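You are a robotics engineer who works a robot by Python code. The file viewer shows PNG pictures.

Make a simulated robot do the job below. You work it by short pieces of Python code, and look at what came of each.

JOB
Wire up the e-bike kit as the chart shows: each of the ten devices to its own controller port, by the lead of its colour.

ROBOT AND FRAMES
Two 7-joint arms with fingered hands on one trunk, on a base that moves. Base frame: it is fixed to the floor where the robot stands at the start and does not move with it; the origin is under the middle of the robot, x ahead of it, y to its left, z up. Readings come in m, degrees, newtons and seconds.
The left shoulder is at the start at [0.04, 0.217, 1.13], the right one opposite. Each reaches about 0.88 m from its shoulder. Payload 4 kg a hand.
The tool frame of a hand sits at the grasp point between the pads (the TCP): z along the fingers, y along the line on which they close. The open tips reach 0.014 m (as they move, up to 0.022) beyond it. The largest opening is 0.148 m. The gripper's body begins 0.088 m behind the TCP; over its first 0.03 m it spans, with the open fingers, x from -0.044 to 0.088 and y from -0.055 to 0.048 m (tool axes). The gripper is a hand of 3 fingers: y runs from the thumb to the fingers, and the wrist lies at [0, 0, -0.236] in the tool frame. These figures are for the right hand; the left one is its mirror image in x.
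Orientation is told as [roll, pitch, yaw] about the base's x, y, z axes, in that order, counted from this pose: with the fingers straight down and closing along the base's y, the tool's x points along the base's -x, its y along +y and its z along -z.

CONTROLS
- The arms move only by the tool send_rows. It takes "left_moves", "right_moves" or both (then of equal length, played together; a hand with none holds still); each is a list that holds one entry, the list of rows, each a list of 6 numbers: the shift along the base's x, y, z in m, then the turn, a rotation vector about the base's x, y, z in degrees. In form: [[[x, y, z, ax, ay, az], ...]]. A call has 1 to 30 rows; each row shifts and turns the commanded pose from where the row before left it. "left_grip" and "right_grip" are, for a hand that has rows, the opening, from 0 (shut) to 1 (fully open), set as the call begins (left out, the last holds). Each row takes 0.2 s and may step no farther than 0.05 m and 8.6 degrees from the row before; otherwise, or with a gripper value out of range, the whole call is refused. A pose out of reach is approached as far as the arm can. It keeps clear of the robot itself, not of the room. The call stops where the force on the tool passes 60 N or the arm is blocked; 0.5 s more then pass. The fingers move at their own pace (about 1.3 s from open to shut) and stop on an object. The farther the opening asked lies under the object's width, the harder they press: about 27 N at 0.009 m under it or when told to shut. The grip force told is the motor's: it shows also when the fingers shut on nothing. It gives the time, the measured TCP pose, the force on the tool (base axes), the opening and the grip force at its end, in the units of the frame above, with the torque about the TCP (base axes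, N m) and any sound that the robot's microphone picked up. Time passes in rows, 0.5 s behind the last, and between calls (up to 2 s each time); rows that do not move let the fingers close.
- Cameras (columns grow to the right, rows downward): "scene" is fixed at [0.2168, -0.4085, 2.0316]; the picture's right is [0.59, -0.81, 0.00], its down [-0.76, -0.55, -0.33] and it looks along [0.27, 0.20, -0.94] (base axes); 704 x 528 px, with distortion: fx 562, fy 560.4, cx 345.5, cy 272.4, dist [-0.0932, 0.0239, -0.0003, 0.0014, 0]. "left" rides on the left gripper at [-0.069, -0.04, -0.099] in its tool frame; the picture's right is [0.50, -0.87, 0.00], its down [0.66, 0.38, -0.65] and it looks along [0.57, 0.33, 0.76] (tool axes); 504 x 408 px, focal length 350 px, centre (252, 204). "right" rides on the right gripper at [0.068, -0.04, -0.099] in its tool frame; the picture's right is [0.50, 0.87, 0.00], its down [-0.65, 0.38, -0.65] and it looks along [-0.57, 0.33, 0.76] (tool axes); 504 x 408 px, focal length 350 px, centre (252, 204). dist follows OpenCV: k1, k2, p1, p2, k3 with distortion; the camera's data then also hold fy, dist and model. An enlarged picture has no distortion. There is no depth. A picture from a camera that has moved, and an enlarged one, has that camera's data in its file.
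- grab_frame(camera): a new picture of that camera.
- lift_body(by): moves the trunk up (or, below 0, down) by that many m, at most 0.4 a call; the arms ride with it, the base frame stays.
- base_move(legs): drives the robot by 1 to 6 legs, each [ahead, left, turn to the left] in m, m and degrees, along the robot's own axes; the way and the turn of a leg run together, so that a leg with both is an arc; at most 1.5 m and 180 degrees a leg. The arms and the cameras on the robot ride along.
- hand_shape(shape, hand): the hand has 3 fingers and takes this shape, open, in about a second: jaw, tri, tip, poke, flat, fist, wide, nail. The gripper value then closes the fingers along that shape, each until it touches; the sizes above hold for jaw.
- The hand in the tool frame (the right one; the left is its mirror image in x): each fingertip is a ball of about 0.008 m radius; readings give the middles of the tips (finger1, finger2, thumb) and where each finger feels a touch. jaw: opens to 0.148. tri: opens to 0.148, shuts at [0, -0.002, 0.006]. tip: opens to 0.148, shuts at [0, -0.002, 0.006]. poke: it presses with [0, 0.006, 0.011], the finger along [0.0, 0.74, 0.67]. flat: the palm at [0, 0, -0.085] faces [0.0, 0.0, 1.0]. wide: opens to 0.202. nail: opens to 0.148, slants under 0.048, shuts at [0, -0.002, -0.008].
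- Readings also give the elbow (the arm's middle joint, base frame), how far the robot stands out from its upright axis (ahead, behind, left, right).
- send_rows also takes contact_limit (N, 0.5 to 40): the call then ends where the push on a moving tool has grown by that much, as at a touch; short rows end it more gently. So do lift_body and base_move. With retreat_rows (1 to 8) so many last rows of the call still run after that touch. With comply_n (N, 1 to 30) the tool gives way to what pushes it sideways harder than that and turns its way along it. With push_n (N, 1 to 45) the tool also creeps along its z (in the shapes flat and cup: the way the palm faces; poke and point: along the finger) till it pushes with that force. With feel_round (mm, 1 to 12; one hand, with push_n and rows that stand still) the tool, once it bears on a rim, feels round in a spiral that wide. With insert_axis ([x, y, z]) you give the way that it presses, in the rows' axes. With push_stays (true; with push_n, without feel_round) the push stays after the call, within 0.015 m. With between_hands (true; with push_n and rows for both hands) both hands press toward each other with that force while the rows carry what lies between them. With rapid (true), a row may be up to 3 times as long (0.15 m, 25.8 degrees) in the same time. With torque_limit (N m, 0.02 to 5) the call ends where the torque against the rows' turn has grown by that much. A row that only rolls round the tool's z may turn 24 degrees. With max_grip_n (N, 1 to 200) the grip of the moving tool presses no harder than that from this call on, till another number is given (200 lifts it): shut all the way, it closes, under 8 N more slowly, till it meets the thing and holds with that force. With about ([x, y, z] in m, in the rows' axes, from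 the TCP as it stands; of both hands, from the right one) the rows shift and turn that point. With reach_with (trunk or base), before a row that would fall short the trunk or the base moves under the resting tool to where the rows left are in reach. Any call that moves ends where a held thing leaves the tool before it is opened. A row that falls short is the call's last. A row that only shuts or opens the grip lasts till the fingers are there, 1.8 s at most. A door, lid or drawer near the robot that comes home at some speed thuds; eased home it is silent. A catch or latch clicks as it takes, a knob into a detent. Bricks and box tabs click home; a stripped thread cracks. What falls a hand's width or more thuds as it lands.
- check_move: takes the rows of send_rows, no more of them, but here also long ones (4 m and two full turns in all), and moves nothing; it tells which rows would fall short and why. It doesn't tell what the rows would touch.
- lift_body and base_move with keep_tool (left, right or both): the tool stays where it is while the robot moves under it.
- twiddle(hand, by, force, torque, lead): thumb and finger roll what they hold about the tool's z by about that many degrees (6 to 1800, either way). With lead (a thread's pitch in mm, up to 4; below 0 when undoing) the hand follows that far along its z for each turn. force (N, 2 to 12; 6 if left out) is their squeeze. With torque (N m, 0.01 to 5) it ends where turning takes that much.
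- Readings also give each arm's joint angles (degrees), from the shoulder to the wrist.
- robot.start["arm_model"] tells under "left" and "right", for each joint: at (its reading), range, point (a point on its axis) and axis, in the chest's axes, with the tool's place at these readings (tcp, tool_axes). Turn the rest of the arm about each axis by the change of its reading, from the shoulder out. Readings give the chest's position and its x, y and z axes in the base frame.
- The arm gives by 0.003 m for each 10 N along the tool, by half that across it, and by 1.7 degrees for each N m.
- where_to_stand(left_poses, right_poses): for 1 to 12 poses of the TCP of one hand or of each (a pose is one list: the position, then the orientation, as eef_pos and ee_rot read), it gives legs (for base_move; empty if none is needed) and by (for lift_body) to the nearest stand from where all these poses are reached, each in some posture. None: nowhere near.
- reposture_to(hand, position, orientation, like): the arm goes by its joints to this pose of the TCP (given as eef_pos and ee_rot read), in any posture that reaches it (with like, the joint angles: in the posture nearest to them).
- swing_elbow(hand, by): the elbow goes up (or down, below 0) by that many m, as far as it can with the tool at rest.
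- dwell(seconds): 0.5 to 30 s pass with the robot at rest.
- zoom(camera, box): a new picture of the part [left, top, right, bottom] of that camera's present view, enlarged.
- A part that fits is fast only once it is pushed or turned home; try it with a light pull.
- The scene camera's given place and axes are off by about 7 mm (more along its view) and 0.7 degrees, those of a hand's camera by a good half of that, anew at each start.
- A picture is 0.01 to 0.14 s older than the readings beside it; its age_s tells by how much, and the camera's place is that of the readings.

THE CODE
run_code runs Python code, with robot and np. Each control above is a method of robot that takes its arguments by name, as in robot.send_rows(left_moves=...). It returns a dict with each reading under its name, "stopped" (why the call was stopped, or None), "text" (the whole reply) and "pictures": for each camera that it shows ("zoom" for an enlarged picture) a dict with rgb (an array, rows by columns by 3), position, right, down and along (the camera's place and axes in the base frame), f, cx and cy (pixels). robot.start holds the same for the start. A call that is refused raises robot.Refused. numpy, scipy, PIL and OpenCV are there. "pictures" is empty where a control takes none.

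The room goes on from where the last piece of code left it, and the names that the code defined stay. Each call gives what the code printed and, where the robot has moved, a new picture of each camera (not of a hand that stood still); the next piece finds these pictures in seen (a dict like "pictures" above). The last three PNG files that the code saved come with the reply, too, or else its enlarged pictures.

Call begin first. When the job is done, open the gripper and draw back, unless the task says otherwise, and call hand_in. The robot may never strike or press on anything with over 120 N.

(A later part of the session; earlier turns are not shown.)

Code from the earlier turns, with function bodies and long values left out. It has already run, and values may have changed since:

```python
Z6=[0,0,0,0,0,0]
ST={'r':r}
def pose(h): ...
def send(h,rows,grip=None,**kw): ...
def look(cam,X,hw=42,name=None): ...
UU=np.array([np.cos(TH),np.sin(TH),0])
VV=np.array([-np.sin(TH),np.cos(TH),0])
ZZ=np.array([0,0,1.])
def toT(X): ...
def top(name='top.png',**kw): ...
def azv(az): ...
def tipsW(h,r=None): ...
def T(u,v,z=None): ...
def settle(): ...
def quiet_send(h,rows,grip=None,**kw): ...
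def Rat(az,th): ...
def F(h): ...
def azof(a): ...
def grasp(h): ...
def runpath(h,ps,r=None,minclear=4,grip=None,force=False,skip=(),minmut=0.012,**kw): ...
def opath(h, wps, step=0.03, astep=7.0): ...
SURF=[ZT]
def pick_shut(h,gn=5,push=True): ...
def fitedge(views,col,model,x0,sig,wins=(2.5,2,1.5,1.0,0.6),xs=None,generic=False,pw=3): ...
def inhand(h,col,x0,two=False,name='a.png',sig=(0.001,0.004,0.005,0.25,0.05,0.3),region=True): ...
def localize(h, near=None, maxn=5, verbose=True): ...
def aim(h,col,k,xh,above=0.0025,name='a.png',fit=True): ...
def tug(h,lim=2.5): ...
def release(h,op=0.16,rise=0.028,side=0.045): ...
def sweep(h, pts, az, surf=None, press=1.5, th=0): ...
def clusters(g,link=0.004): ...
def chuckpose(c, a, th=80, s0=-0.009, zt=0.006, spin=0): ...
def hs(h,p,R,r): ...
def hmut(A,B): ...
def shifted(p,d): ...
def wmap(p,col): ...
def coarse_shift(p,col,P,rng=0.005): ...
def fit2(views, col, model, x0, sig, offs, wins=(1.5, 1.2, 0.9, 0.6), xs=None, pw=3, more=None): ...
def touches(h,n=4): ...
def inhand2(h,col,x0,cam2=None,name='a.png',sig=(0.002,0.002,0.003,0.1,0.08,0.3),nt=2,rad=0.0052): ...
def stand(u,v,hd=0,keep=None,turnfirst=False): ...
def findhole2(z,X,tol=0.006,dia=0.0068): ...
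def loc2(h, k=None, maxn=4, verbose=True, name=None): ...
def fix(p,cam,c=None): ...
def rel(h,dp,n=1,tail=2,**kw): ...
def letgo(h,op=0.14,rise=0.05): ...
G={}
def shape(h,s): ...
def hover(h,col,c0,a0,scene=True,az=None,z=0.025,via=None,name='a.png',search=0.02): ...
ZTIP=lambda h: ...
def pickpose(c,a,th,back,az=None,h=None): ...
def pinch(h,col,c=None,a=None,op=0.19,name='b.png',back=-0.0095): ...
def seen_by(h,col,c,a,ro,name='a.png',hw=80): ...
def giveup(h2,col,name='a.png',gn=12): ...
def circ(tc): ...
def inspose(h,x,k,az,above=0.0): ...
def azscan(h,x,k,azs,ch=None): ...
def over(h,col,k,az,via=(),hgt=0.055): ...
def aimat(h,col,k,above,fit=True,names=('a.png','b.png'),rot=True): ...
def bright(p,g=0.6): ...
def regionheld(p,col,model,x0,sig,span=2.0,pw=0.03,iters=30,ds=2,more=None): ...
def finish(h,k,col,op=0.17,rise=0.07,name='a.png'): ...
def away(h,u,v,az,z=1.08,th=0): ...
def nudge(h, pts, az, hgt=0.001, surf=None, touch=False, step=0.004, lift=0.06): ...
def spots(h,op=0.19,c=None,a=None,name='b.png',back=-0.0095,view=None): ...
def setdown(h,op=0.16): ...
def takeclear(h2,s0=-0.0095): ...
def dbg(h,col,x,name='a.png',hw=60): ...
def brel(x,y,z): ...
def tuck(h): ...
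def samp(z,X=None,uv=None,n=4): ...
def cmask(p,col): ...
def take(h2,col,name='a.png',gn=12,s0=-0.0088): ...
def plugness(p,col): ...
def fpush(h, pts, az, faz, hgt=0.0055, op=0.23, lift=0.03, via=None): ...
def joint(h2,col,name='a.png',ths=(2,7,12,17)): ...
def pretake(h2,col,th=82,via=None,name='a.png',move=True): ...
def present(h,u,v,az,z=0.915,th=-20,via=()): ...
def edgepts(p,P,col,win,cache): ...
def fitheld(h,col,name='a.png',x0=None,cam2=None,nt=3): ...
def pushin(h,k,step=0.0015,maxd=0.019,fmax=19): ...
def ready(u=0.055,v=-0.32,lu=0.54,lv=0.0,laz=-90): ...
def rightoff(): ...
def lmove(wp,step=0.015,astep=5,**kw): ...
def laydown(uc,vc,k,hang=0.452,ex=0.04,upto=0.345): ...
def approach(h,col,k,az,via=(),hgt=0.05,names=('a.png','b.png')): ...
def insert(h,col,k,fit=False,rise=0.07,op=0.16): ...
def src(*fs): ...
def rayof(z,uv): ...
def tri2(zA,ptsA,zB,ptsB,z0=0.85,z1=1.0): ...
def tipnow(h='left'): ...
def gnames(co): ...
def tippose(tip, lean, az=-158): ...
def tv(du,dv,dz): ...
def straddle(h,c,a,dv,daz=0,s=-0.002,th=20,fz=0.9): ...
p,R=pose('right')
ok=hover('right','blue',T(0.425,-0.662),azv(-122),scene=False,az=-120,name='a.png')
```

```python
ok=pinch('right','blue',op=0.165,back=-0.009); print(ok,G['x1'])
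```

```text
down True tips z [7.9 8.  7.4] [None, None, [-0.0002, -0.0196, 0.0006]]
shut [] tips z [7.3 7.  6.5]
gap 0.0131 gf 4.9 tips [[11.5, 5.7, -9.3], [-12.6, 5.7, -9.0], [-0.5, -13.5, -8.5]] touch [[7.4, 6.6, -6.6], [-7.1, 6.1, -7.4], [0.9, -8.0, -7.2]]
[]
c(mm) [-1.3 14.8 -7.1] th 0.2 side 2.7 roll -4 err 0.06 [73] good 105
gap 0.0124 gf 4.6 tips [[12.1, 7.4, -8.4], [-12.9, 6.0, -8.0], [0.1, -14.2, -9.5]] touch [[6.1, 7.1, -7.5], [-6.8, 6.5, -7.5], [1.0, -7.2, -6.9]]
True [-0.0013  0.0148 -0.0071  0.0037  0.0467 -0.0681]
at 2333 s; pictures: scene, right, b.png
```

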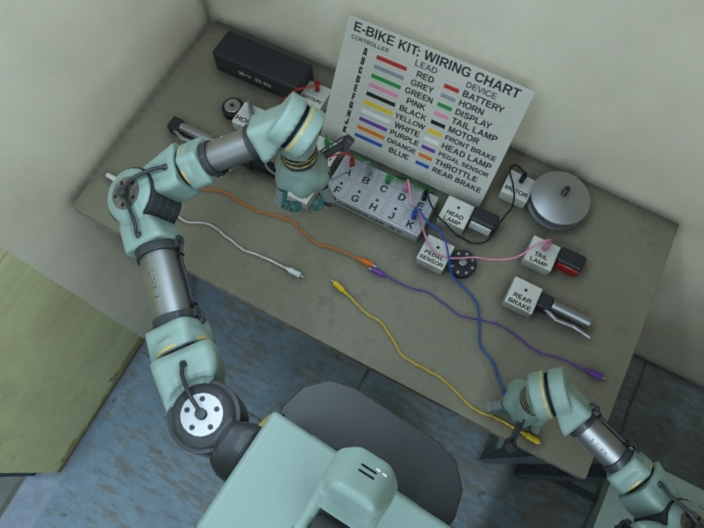

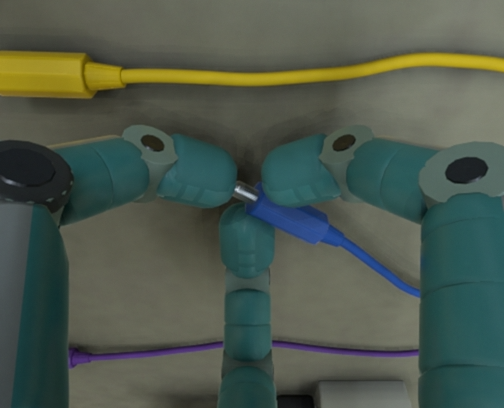

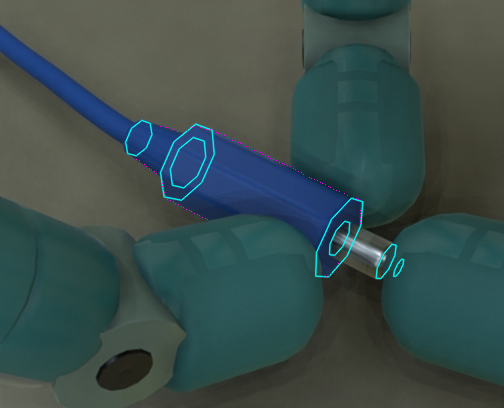

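```python
ok=present('right',0.47,-0.645,-110)
if ok: ok=pretake('left','blue',via=[(T(0.55,-0.36,1.09),-105,35)])
print(ok)
```

```text
(np.float64(13.7), array([  67.8512,   52.3003,  -80.4325,  120.7972, -126.8332,   82.9015,  148.5191]), (193, 'table', 5))
present True [-0.1  0.2  0.1] [  56.   50.  -64.  122. -134.   95.  142.] (199, 'table', 2)
gap 0.0123 gf 4.4 tips [[12.1, 7.4, -8.4], [-12.0, 6.4, -8.2], [0.0, -12.5, -8.8]] touch [[5.8, 7.2, -7.2], [-5.9, 6.6, -8.1], [-0.3, -7.1, -6.6]]
(np.float64(24.3), array([  90.4356,   15.2793, -122.3202,   86.9043,  -10.9044,   37.3293, -115.1573]), (128, 'pedal', 5))
joint c(mm) [-1.5 15.5 -5.9] th 0.0 side 1.3 roll 1 err 0.06 [81, 51] good 205 off [-0.2 -0.8 -0.3]
clearances [7.6, 3.6, 4.0, 4.1] (np.float64(1.9), 'f2_0.5', 'f2_0') (np.float64(0.7), 'f2_0', 'f2_0')
arm (58, 'table', 2) [  44.   10.  -43.   88. -119.   94.  -83.]
True
at 2344 s; pictures: scene, right, left, a.png
```

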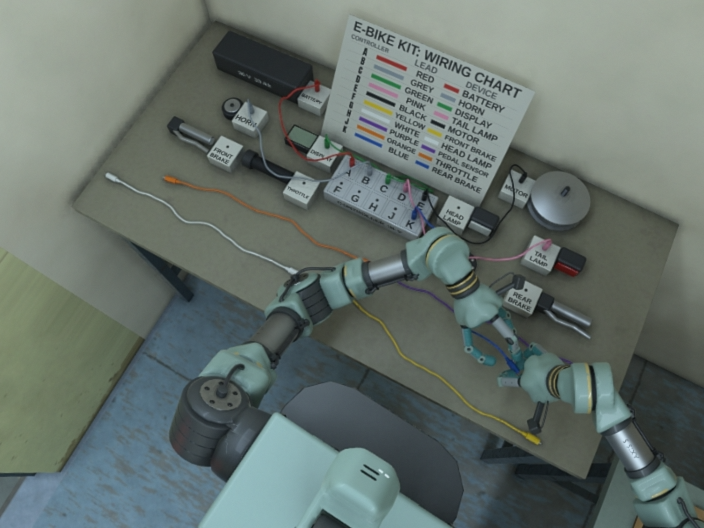

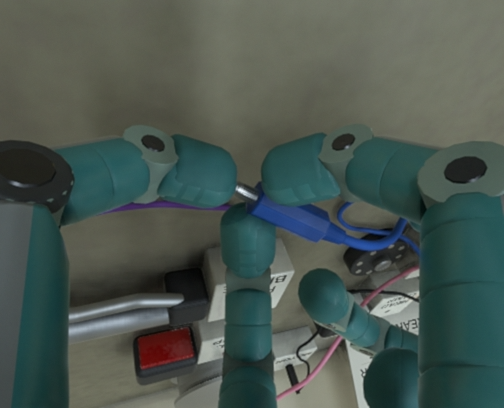

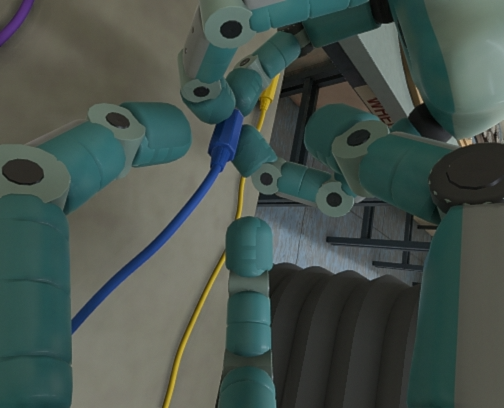

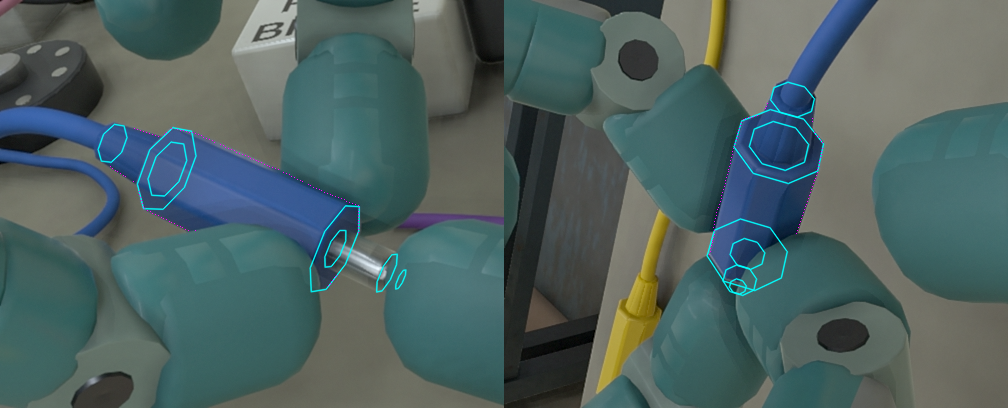

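```python
ok=take('left','blue',s0=-0.0098); print(ok)
if ok: print(rightoff())
```

```text
gap 0.0091 gf 4.8 tips [[-10.8, 5.6, 5.4], [10.8, 4.6, 5.9], [-0.3, -13.3, 6.3]] touch [[-6.6, 3.0, 6.1], [4.5, 2.7, 4.8], [-0.1, -8.0, 6.0]]
[-0.2  0.3 -1. ] [-0.3 -0.6  0.4]
gap 0.0083 gf 11.9 tips [[-10.7, 5.4, 6.6], [10.8, 4.6, 5.9], [0.7, -12.0, 5.1]] touch [[-6.2, 3.2, 5.0], [4.8, 3.4, 5.0], [0.2, -7.5, 5.1]]
c(mm) [-0.7 -0.9 16.5] th 83.9 side 0.5 roll 0 tip [-0.5 -3.4 39.8] err 0.07 [69] good 69 grip at -10.7
True
tuck True [ 0.2741 -0.9641  1.3325] (402, 'table', 0)
True
at 2363 s; pictures: scene, right, left, a.png
```

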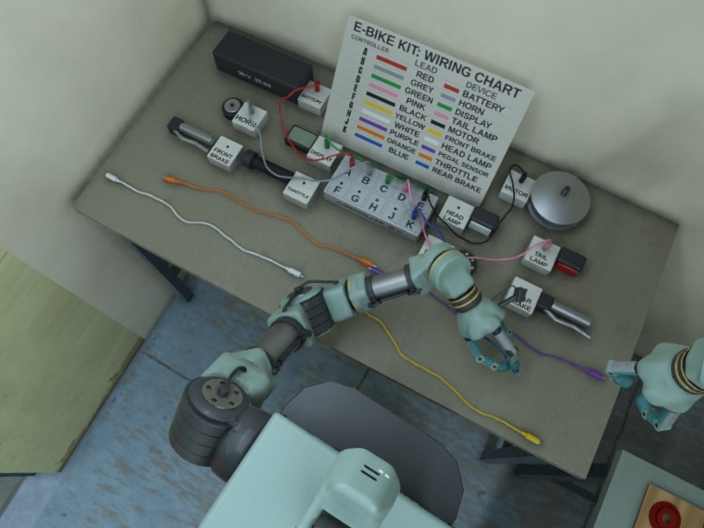

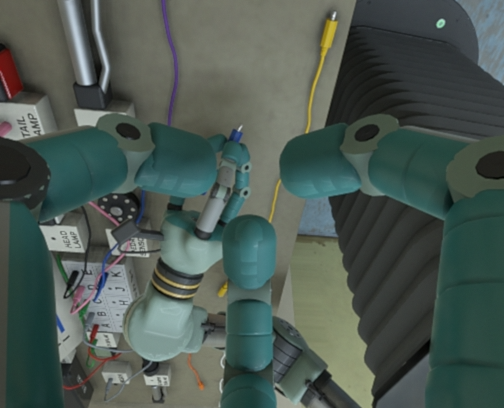

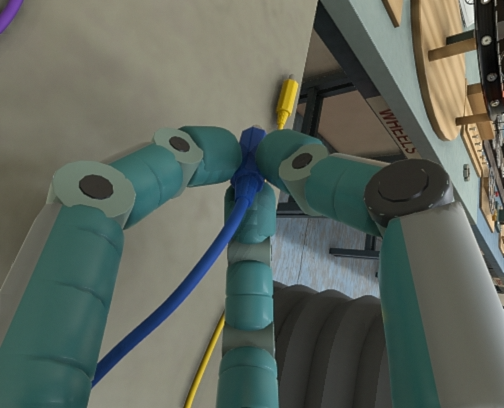

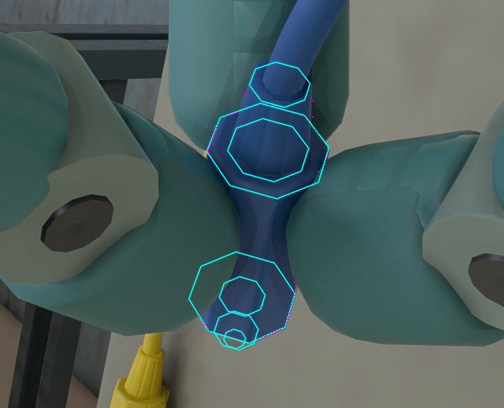

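```python
ok=lmove([(T(0.50,-0.62,0.99),-110,42),(T(0.60,-0.61,1.08),-105,5)],contact_limit=2.5)
if ok:
    stand(0.08,-0.50,-45,keep='left')
    azscan('left',G['xh'],'rear',range(-135,-29,15))
    ok=lmove([(T(0.70,-0.67,1.06),-100,0),(T(0.715,-0.68,0.99),-95,0)],contact_limit=1.5)
top('top.png')
```

```text
lmove True sim 13.5 (64, 'table', 2) | F [-0.5  0.3 -0.2] [  94.  -10.  -76.   52. -134.  122.  -81.] (321, 'plug_K', 2)
base [  0.076  -0.504 -44.4  ]
-135 [(20.8, 'rear_g', 'th_0')] [(np.float64(0.3), [99.0, 50.0, -119.0, 102.0, -118.0, 85.0, -63.0], (190, 'plug_tail'))]
-120 [(18.9, 'rear_g', 'th_0')] [(np.float64(0.2), [100.0, 49.0, -121.0, 101.0, -115.0, 84.0, -49.0], (188, 'plug_tail'))]
-105 [(17.8, 'rear_g', 'th_0')] [(np.float64(0.2), [101.0, 48.0, -123.0, 99.0, -112.0, 84.0, -36.0], (185, 'plug_tail'))]
-90 [(17.3, 'rear_g', 'th_0')] [(np.float64(0.3), [99.0, 48.0, -120.0, 97.0, -112.0, 86.0, -24.0], (183, 'plug_tail'))]
-75 [(17.6, 'rear_g', 'th_0')] [(np.float64(0.3), [100.0, 48.0, -121.0, 96.0, -109.0, 86.0, -11.0], (180, 'plug_tail'))]
-60 [(18.4, 'rear_g', 'th_0')] [(np.float64(0.2), [100.0, 48.0, -122.0, 95.0, -107.0, 84.0, 3.0], (177, 'plug_tail'))]
-45 [(20.1, 'rear_g', 'th_0')] [(np.float64(0.2), [100.0, 48.0, -122.0, 94.0, -104.0, 83.0, 16.0], (175, 'plug_tail'))]
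-30 [(22.7, 'rear_g', 'th_0')] [(np.float64(0.2), [100.0, 49.0, -122.0, 93.0, -103.0, 82.0, 30.0], (173, 'plug_tail'))]
lmove True sim 27.4 (220, 'bwall', 5) | F [-0.  -0.1 -0.2] [  82.   42.  -74.   76. -140.  122.  -60.] (205, 'plug_K', 2)
at 2392 s; pictures: scene, right, left, top.png
```

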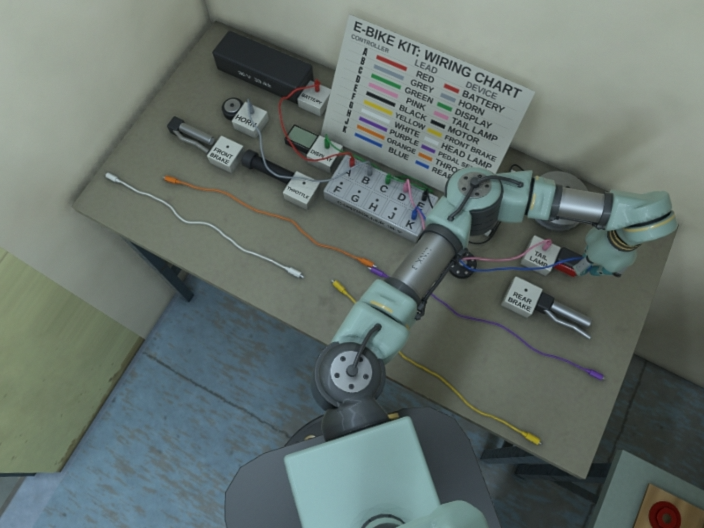

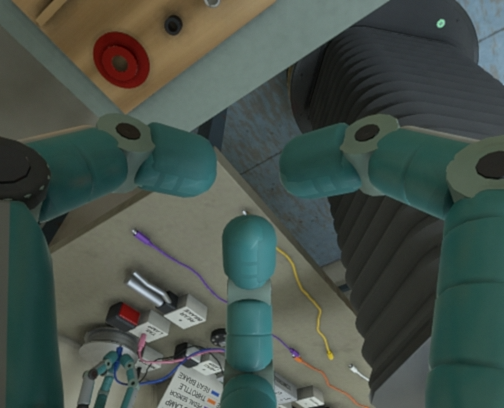

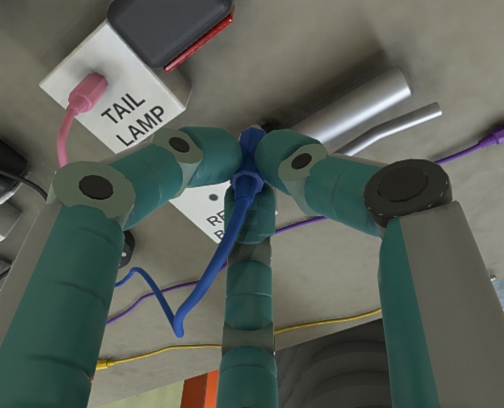

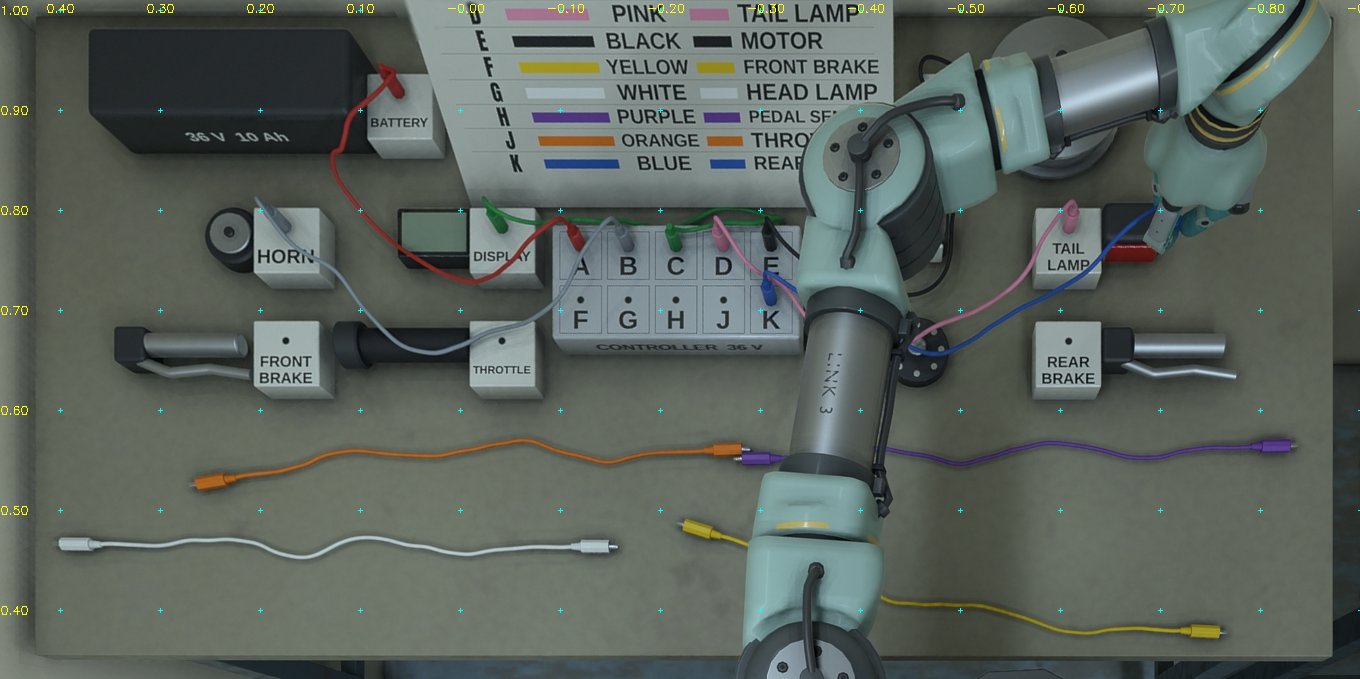

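```python
ok=lmove([(T(0.74,-0.70,1.085),-95,0),(T(0.76,-0.70,1.06),-95,0),(T(0.76,-0.68,1.005),-95,0),(T(0.71,-0.63,1.005),-90,0)],contact_limit=1.2)
if ok:
    ok=approach('left','blue','rear',-85); print(ok,ST['good'])
    look('scene',T(0.67,-0.48,0.88),75,'c.png')
```

```text
lmove True sim 25.3 (175, 'bwall', 5) | F [-0.1 -0.1 -0.4] [  84.   51.  -75.   88. -138.  124.  -53.] (195, 'plug_K', 2)
(np.float64(29.7), array([ 100.0311,   51.3976, -105.8955,   98.8825, -118.4525,  105.742 ,  -27.9683]), (206, 'plug_K', 2))
arm (182, 'plug_K', 2) [  82.   53.  -78.  100. -140.  128.  -40.]
loc [-1.8 -0.4  0.8] [('rear', [-2.1, -0.2], 6.7, 60), ('pedal', [-1.8, 1.9], 6.7, 60)]
tip-hole [-1.4  0.2 52.9] lean [-0.2 -0.1]
c(mm) [-1.1 -0.5 15.7] th 85.4 side 0.5 roll 44 tip [-0.8 -2.4 39.1] err 0.08 [72] good 67 grip at -9.9
True 67
at 2410 s; pictures: scene, left, b.png, a.png, c.png
```

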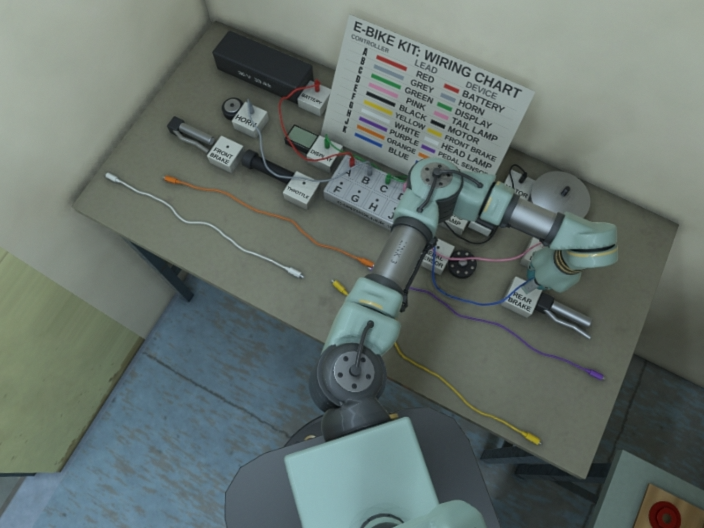

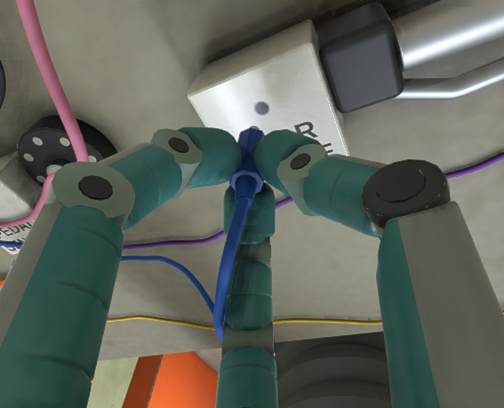

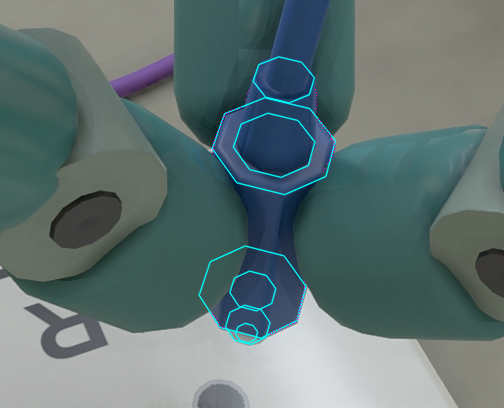

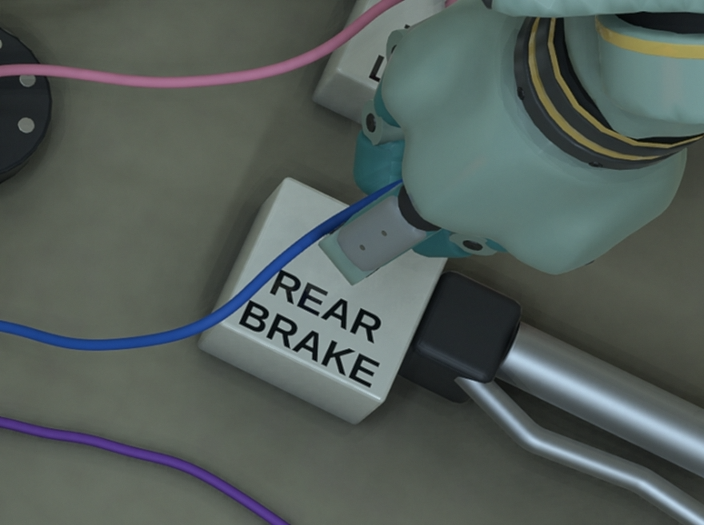

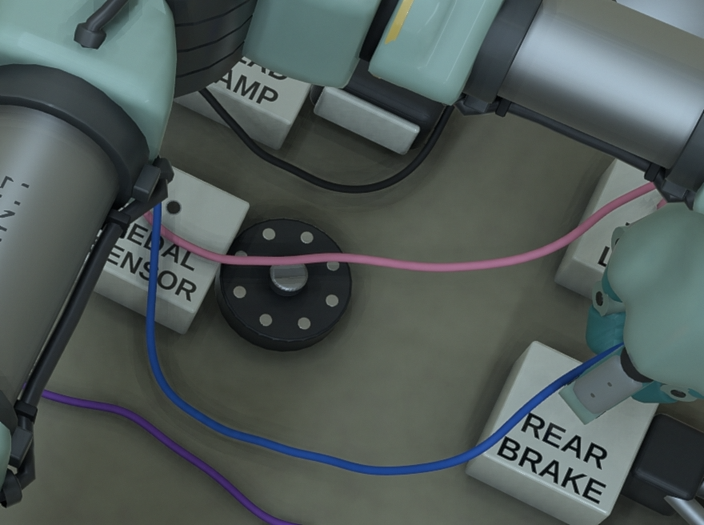

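```python
ok=insert('left','blue','rear',op=0.16); print(ok)
if ok:
    ok=away('left',0.56,-0.40,-90,z=1.10)
    if ok: stand(0.055,-0.47,-8,keep='left'); away('left',0.54,-0.10,-90,z=1.10)
    top('top.png')
```

```text
loc [-2.3  0.1  0.1] [('rear', [-2.3, 0.2], 6.7, 30)]
tip-hole [ 0.4  1.5 18.3] lean [0.2 1.5]
1.5:-0.1(0.1,0.0) 0.0:-0.3(0.1,-0.2) -1.5:-0.3(0.0,0.1) -3.0:-0.7(-0.4,-0.2) -3.9:1.9(-0.4,0.1) -5.4:2.1(-0.3,0.5) -6.3:3.8(-0.8,0.4) -7.5:5.0(-0.9,0.9) -8.3:7.3(-0.4,1.1) -9.5:8.4(-0.1,0.6) -10.6:9.6(-0.4,0.9) -11.5:11.5(-0.3,1.2) -13.4:10.3(-0.6,0.1) SNAP
pull -2.3 N after 3 mm []
let go None [] [-0.4  0.4  0.4]
True
base [ 0.057 -0.467 -8.   ]
at 2444 s; pictures: scene, right, left, a.png, top.png
```

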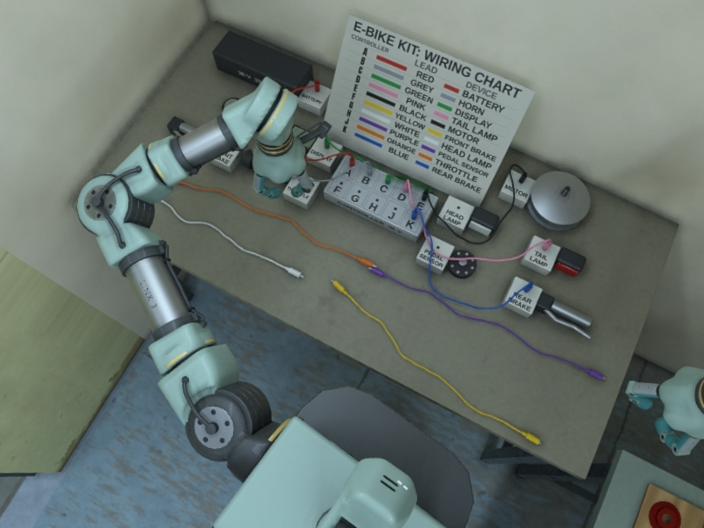

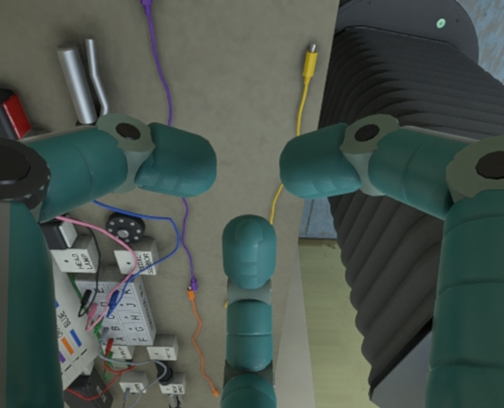

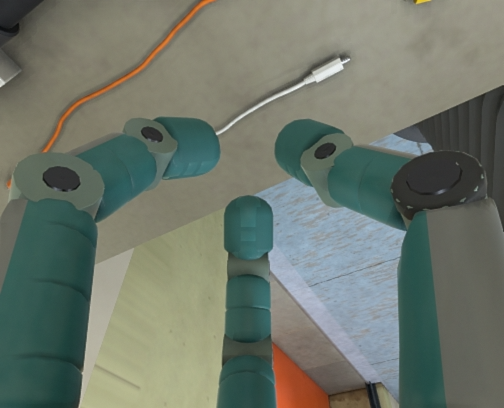

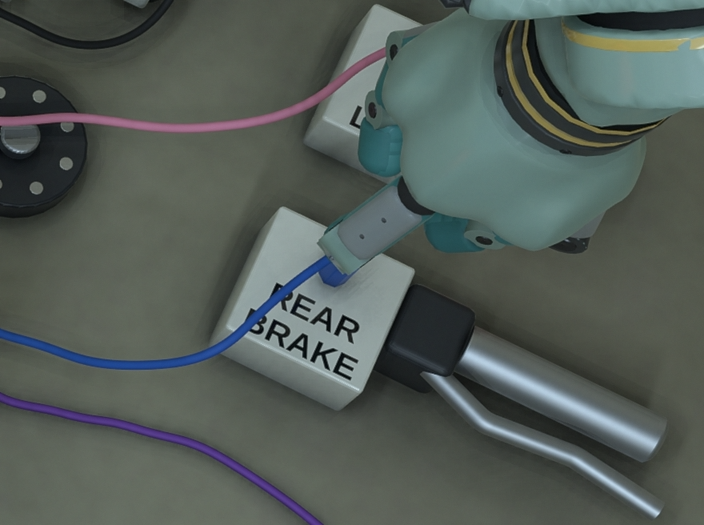

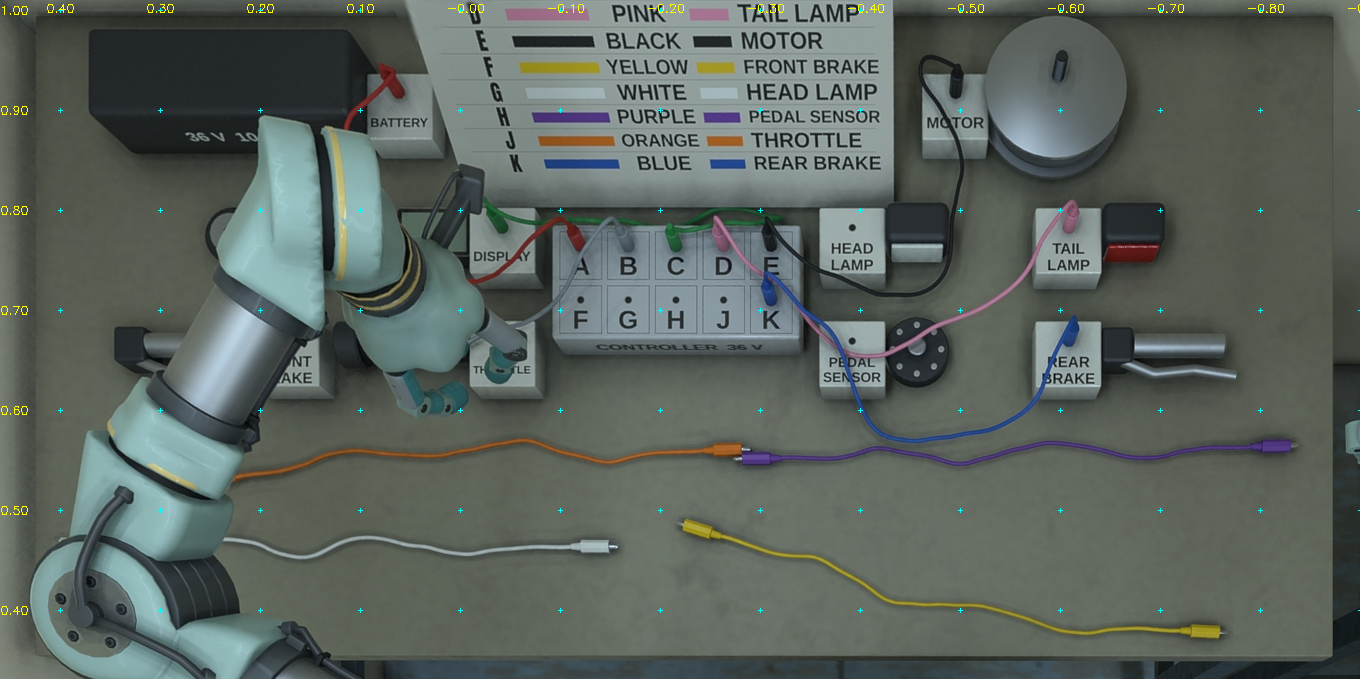

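```python
ok=hover('right','yellow',T(0.379,-0.745),azv(-90),az=-90,via=[(T(0.42,-0.77,1.05),-60,0)],name='a.png'); print(toT(G['c']),azof(G['a']))
spots('right',0.165,back=-0.0095)
```

```text
yellow score 30/30 T [ 0.3772 -0.7428] ang -92.9 pitch -0.0 roll -9 err 0.07 [71] moved [-2.   1.9]
yellow score 29/30 T [ 0.3766 -0.7436] ang -92.8 pitch -0.0 roll 5 err 0.06 [117] moved [-0.5 -0.9]
q [  61.   56.  -78.  131. -146.  111.  122.]
[ 0.3766 -0.7436  0.8571] -92.79354125113159
at 2450 s; pictures: scene, right, a.png, b.png
```

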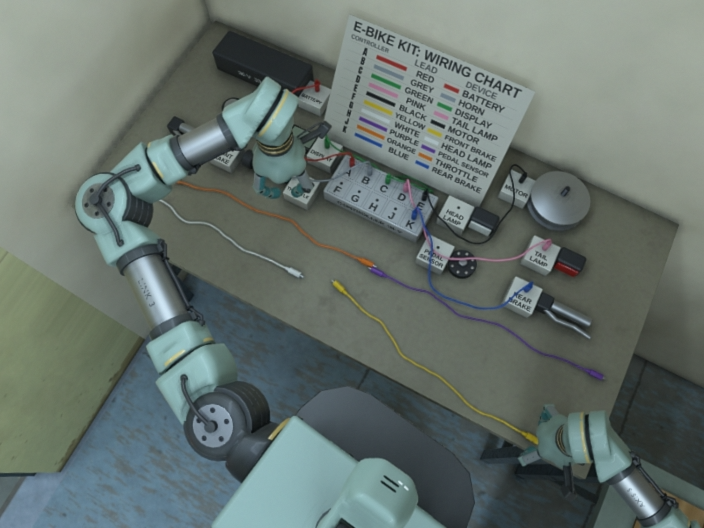

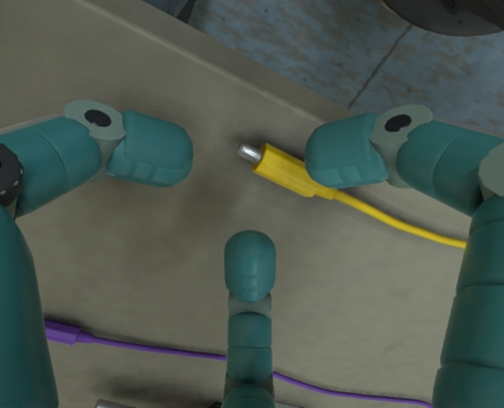

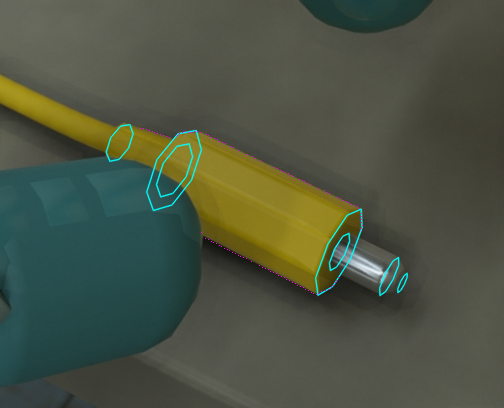

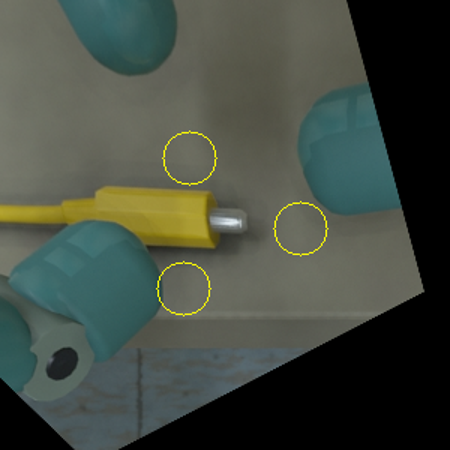

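```python
ok=pinch('right','yellow',op=0.165,back=-0.0095); print(ok,G['x1'])
```

```text
down True tips z [7.2 7.9 7.4] None
shut [] tips z [6.9 6.3 6.2]
gap 0.0124 gf 5.0 tips [[10.7, 5.9, -9.4], [-11.3, 5.5, -8.9], [0.1, -13.1, -8.9]] touch [[7.6, 5.7, -6.9], [-6.6, 5.7, -7.7], [0.4, -8.5, -6.7]]
[]
c(mm) [-0.2 15.3 -7.7] th -1.0 side -0.1 roll 4 err 0.03 [75] good 83
gap 0.0123 gf 4.7 tips [[10.8, 5.8, -8.8], [-11.3, 5.5, -8.9], [0.1, -13.1, -8.9]] touch [[6.8, 5.6, -8.5], [-6.4, 6.3, -8.5], [0.5, -7.1, -7.9]]
True [-0.0002  0.0153 -0.0077 -0.0179 -0.0021  0.0763]
at 2459 s; pictures: scene, right, b.png
```

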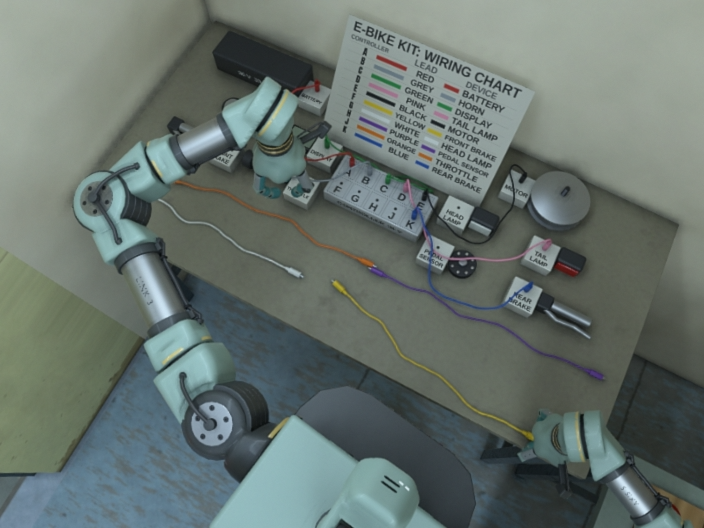

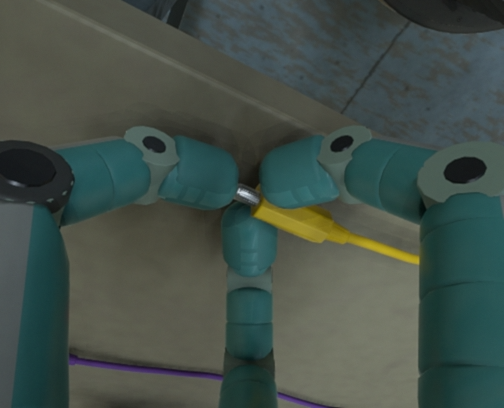

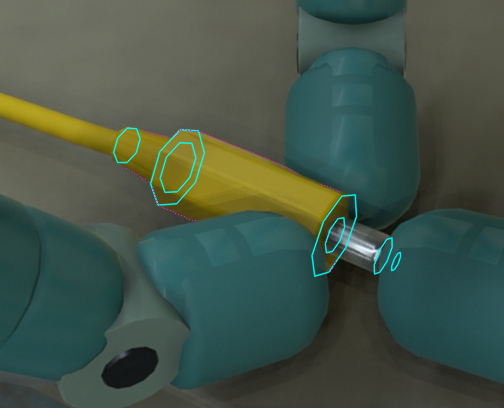

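```python
ok=present('right',0.47,-0.72,-97)
if ok: ok=pretake('left','yellow',via=[(T(0.53,-0.42,1.08),-97,35)])
print(ok)
```

```text
(np.float64(13.9), array([  97.143 ,   49.9979, -120.3277,  110.6055,  -96.1527,   56.5949,  126.9432]), (192, 'table', 5))
present True [ 0.4  0.1 -0.6] [  57.   51.  -62.  112. -128.   98.  114.] (224, 'table', 3)
gap 0.0123 gf 4.5 tips [[10.8, 5.8, -8.8], [-11.3, 5.5, -8.9], [0.1, -13.1, -8.9]] touch [[7.4, 6.1, -7.8], [-6.6, 5.4, -8.6], [0.0, -6.7, -7.7]]
(np.float64(24.6), array([  85.2571,   18.2788, -117.0157,  100.3291,   -7.6586,    3.3904,  -96.0079]), (147, 'pedal', 5))
joint c(mm) [-0.3 15.7 -6.9] th -1.8 side 0.3 roll 3 err 0.08 [69, 49] good 185 off [ 0.3  0.2 -0.8]
clearances [8.7, 4.5, 4.0, 3.9] (np.float64(2.3), 'f2_0.5', 'f2_0') (np.float64(1.1), 'f2_0', 'f2_0')
arm (90, 'table', 2) [  50.   20.  -66.  102. -116.   52.  -41.]
True
at 2472 s; pictures: scene, right, left, a.png
```

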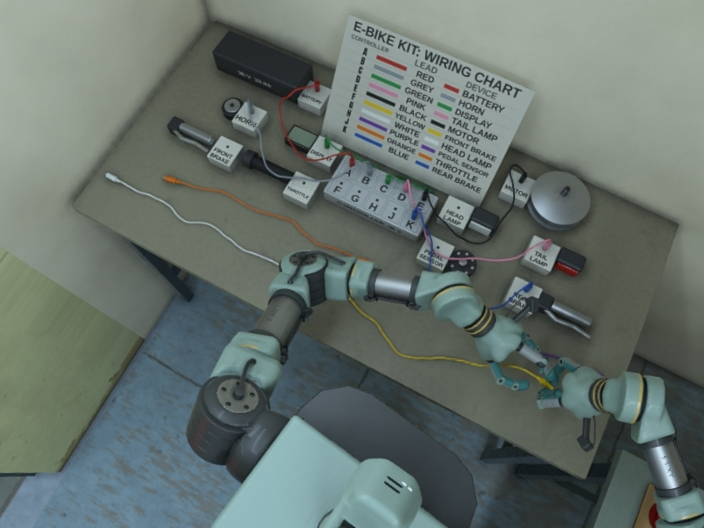

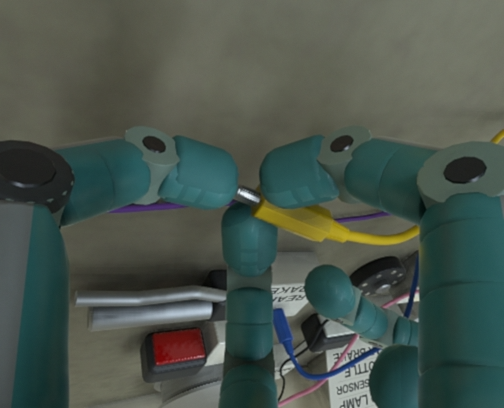

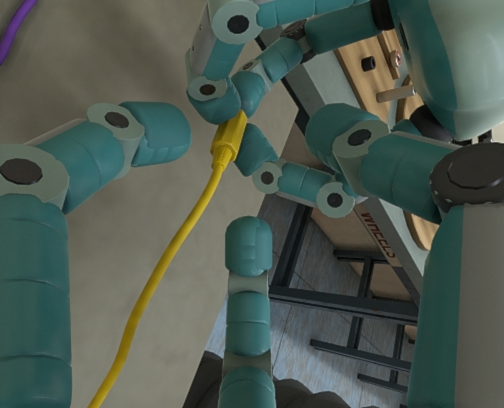

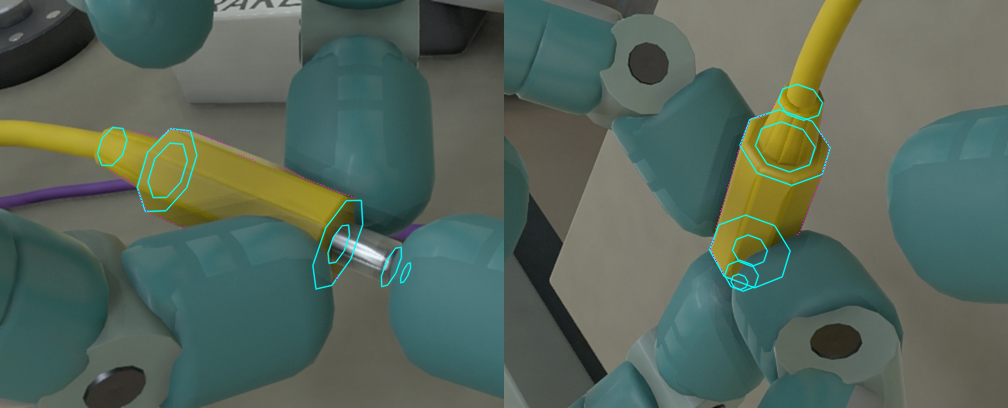

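```python
ok=take('left','yellow',s0=-0.0093); print(ok)
if ok: ok=rightoff()
if ok:
    ok=lmove([(T(0.47,-0.67,1.02),-95,45),(T(0.48,-0.56,1.17),-80,5),(T(0.49,-0.38,1.28),-55,0)])
    if ok: ok=lmove([(T(0.50,-0.29,1.31),-45,0),(T(0.50,-0.28,1.345),-45,0),(T(0.50,-0.28,1.385),-45,0)],step=0.006)
    grasp('left')
```

```text
gap 0.008 gf 3.9 tips [[-11.0, 5.9, 5.4], [12.1, 7.2, 5.7], [-0.2, -12.0, 5.4]] touch [[-4.7, 2.5, 5.1], [5.9, 4.6, 5.8], [1.2, -6.5, 6.7]]
[ 0.2 -0.2 -0.9] [-0.6 -0.1  1. ]
gap 0.0077 gf 8.1 tips [[-10.2, 5.7, 5.4], [11.1, 6.9, 7.3], [0.3, -11.6, 6.3]] touch [[-4.6, 3.8, 5.2], [6.7, 4.1, 5.7], [0.9, -6.3, 7.3]]
c(mm) [ 0.4  0.5 16.3] th 83.7 side -1.7 roll 6 tip [-0.2 -2.1 39.6] err 0.05 [73] good 77 grip at -10.2
True
tuck True [ 0.2459 -0.9962  1.3258] (412, 'table', 1)
lmove True sim 23.5 (104, 'table', 2) | F [ 0.3  0.3 -0.3] [ 125.   32.  -86.   99. -107.  135.  -25.] (401, 'table', 0)
lmove True sim 19.8 (397, 'table', 0) | F [-0.2  0.2 -0.1] [ 146.   36. -108.   80. -110.  151.  -54.] (428, 'table', 0)
gap 0.0078 gf 8.6 tips [[-10.0, 5.2, 4.6], [11.1, 6.9, 7.3], [0.2, -11.0, 5.7]] touch [[-4.3, 4.0, 5.5], [5.7, 3.8, 6.8], [0.9, -5.1, 6.0]]
at 2509 s; pictures: scene, right, left, a.png
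```

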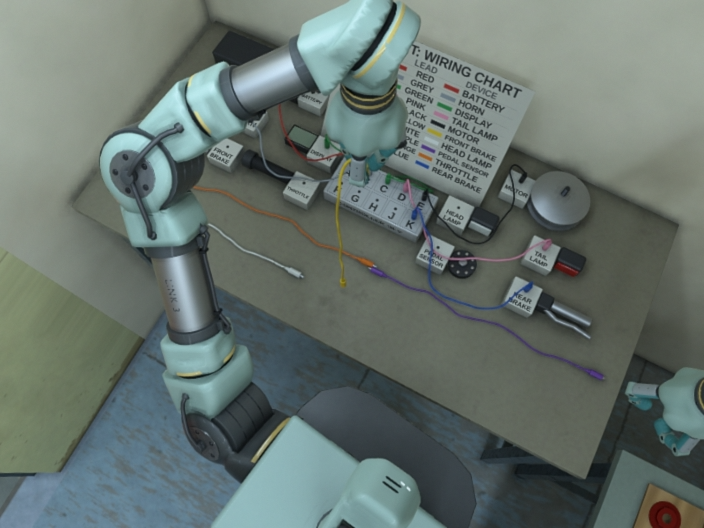

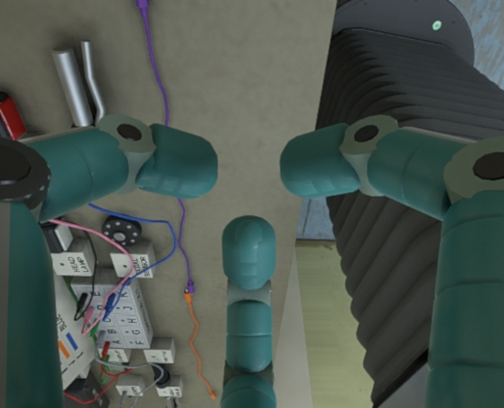

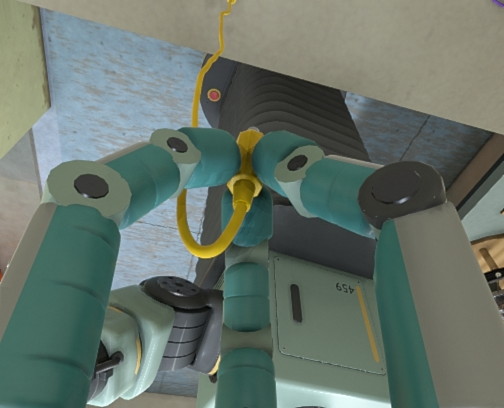

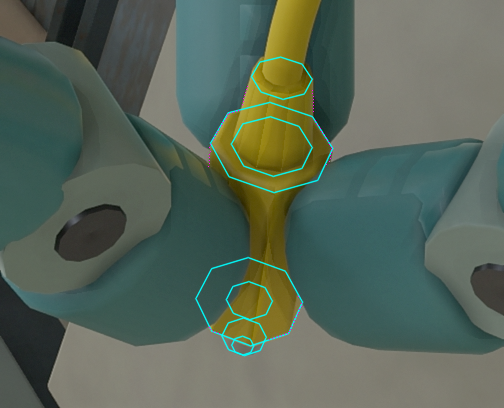

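```python
ok=lmove([(T(0.48,-0.44,1.385),55,0)],step=0.008,astep=4)
if ok:
    stand(0.07,-0.34,-35,keep='left')
    azscan('left',G['xh'],'F',range(30,106,15))
    ok=laydown(0.478,-0.505,'F'); print(ok)
top('top.png')
```

```text
lmove True sim 17.2 (429, 'table', 0) | F [ 0.  -0.3 -0.5] [ 138.   18.  -93.   76. -106.  146.   70.] (429, 'table', 0)
base [  0.068  -0.334 -34.2  ]
30 [(10.5, 'plug_A', 'th_1')] [(np.float64(0.5), [103.0, 79.0, -122.0, 91.0, -105.0, 84.0, 49.0], (159, 'plug_A'))]
45 [(20.5, 'plug_A', 'th_1')] [(np.float64(0.6), [100.0, 80.0, -118.0, 92.0, -106.0, 83.0, 65.0], (160, 'plug_A'))]
60 [(20.7, 'plug_B', 'f1_1.5')] [(np.float64(0.6), [102.0, 82.0, -120.0, 94.0, -107.0, 81.0, 81.0], (162, 'plug_A'))]
75 [(17.1, 'plug_A', 'f1_1')] [(np.float64(0.6), [104.0, 82.0, -122.0, 96.0, -108.0, 80.0, 98.0], (163, 'plug_A'))]
90 [(9.3, 'plug_A', 'f1_1')] [(np.float64(0.7), [100.0, 84.0, -117.0, 98.0, -111.0, 79.0, 115.0], (165, 'plug_A'))]
105 [(3.7, 'plug_A', 'f1_1')] [(np.float64(0.6), [102.0, 84.0, -119.0, 100.0, -113.0, 79.0, 133.0], (166, 'plug_A'))]
distance 0.43 heading 60
lmove True sim 20.7 (401, 'table', 0) | F [-0.2 -0.2 -0.5] [ 134.   18.  -92.   77. -105.  140.  101.] (401, 'table', 0)
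lmove True sim 22.6 (279, 'bwall', 5) | F [-0.1 -0.  -0.2] [ 117.   74. -104.  106. -116.  120.   81.] (282, 'bwall', 5)
True
at 2543 s; pictures: scene, right, left, top.png
```

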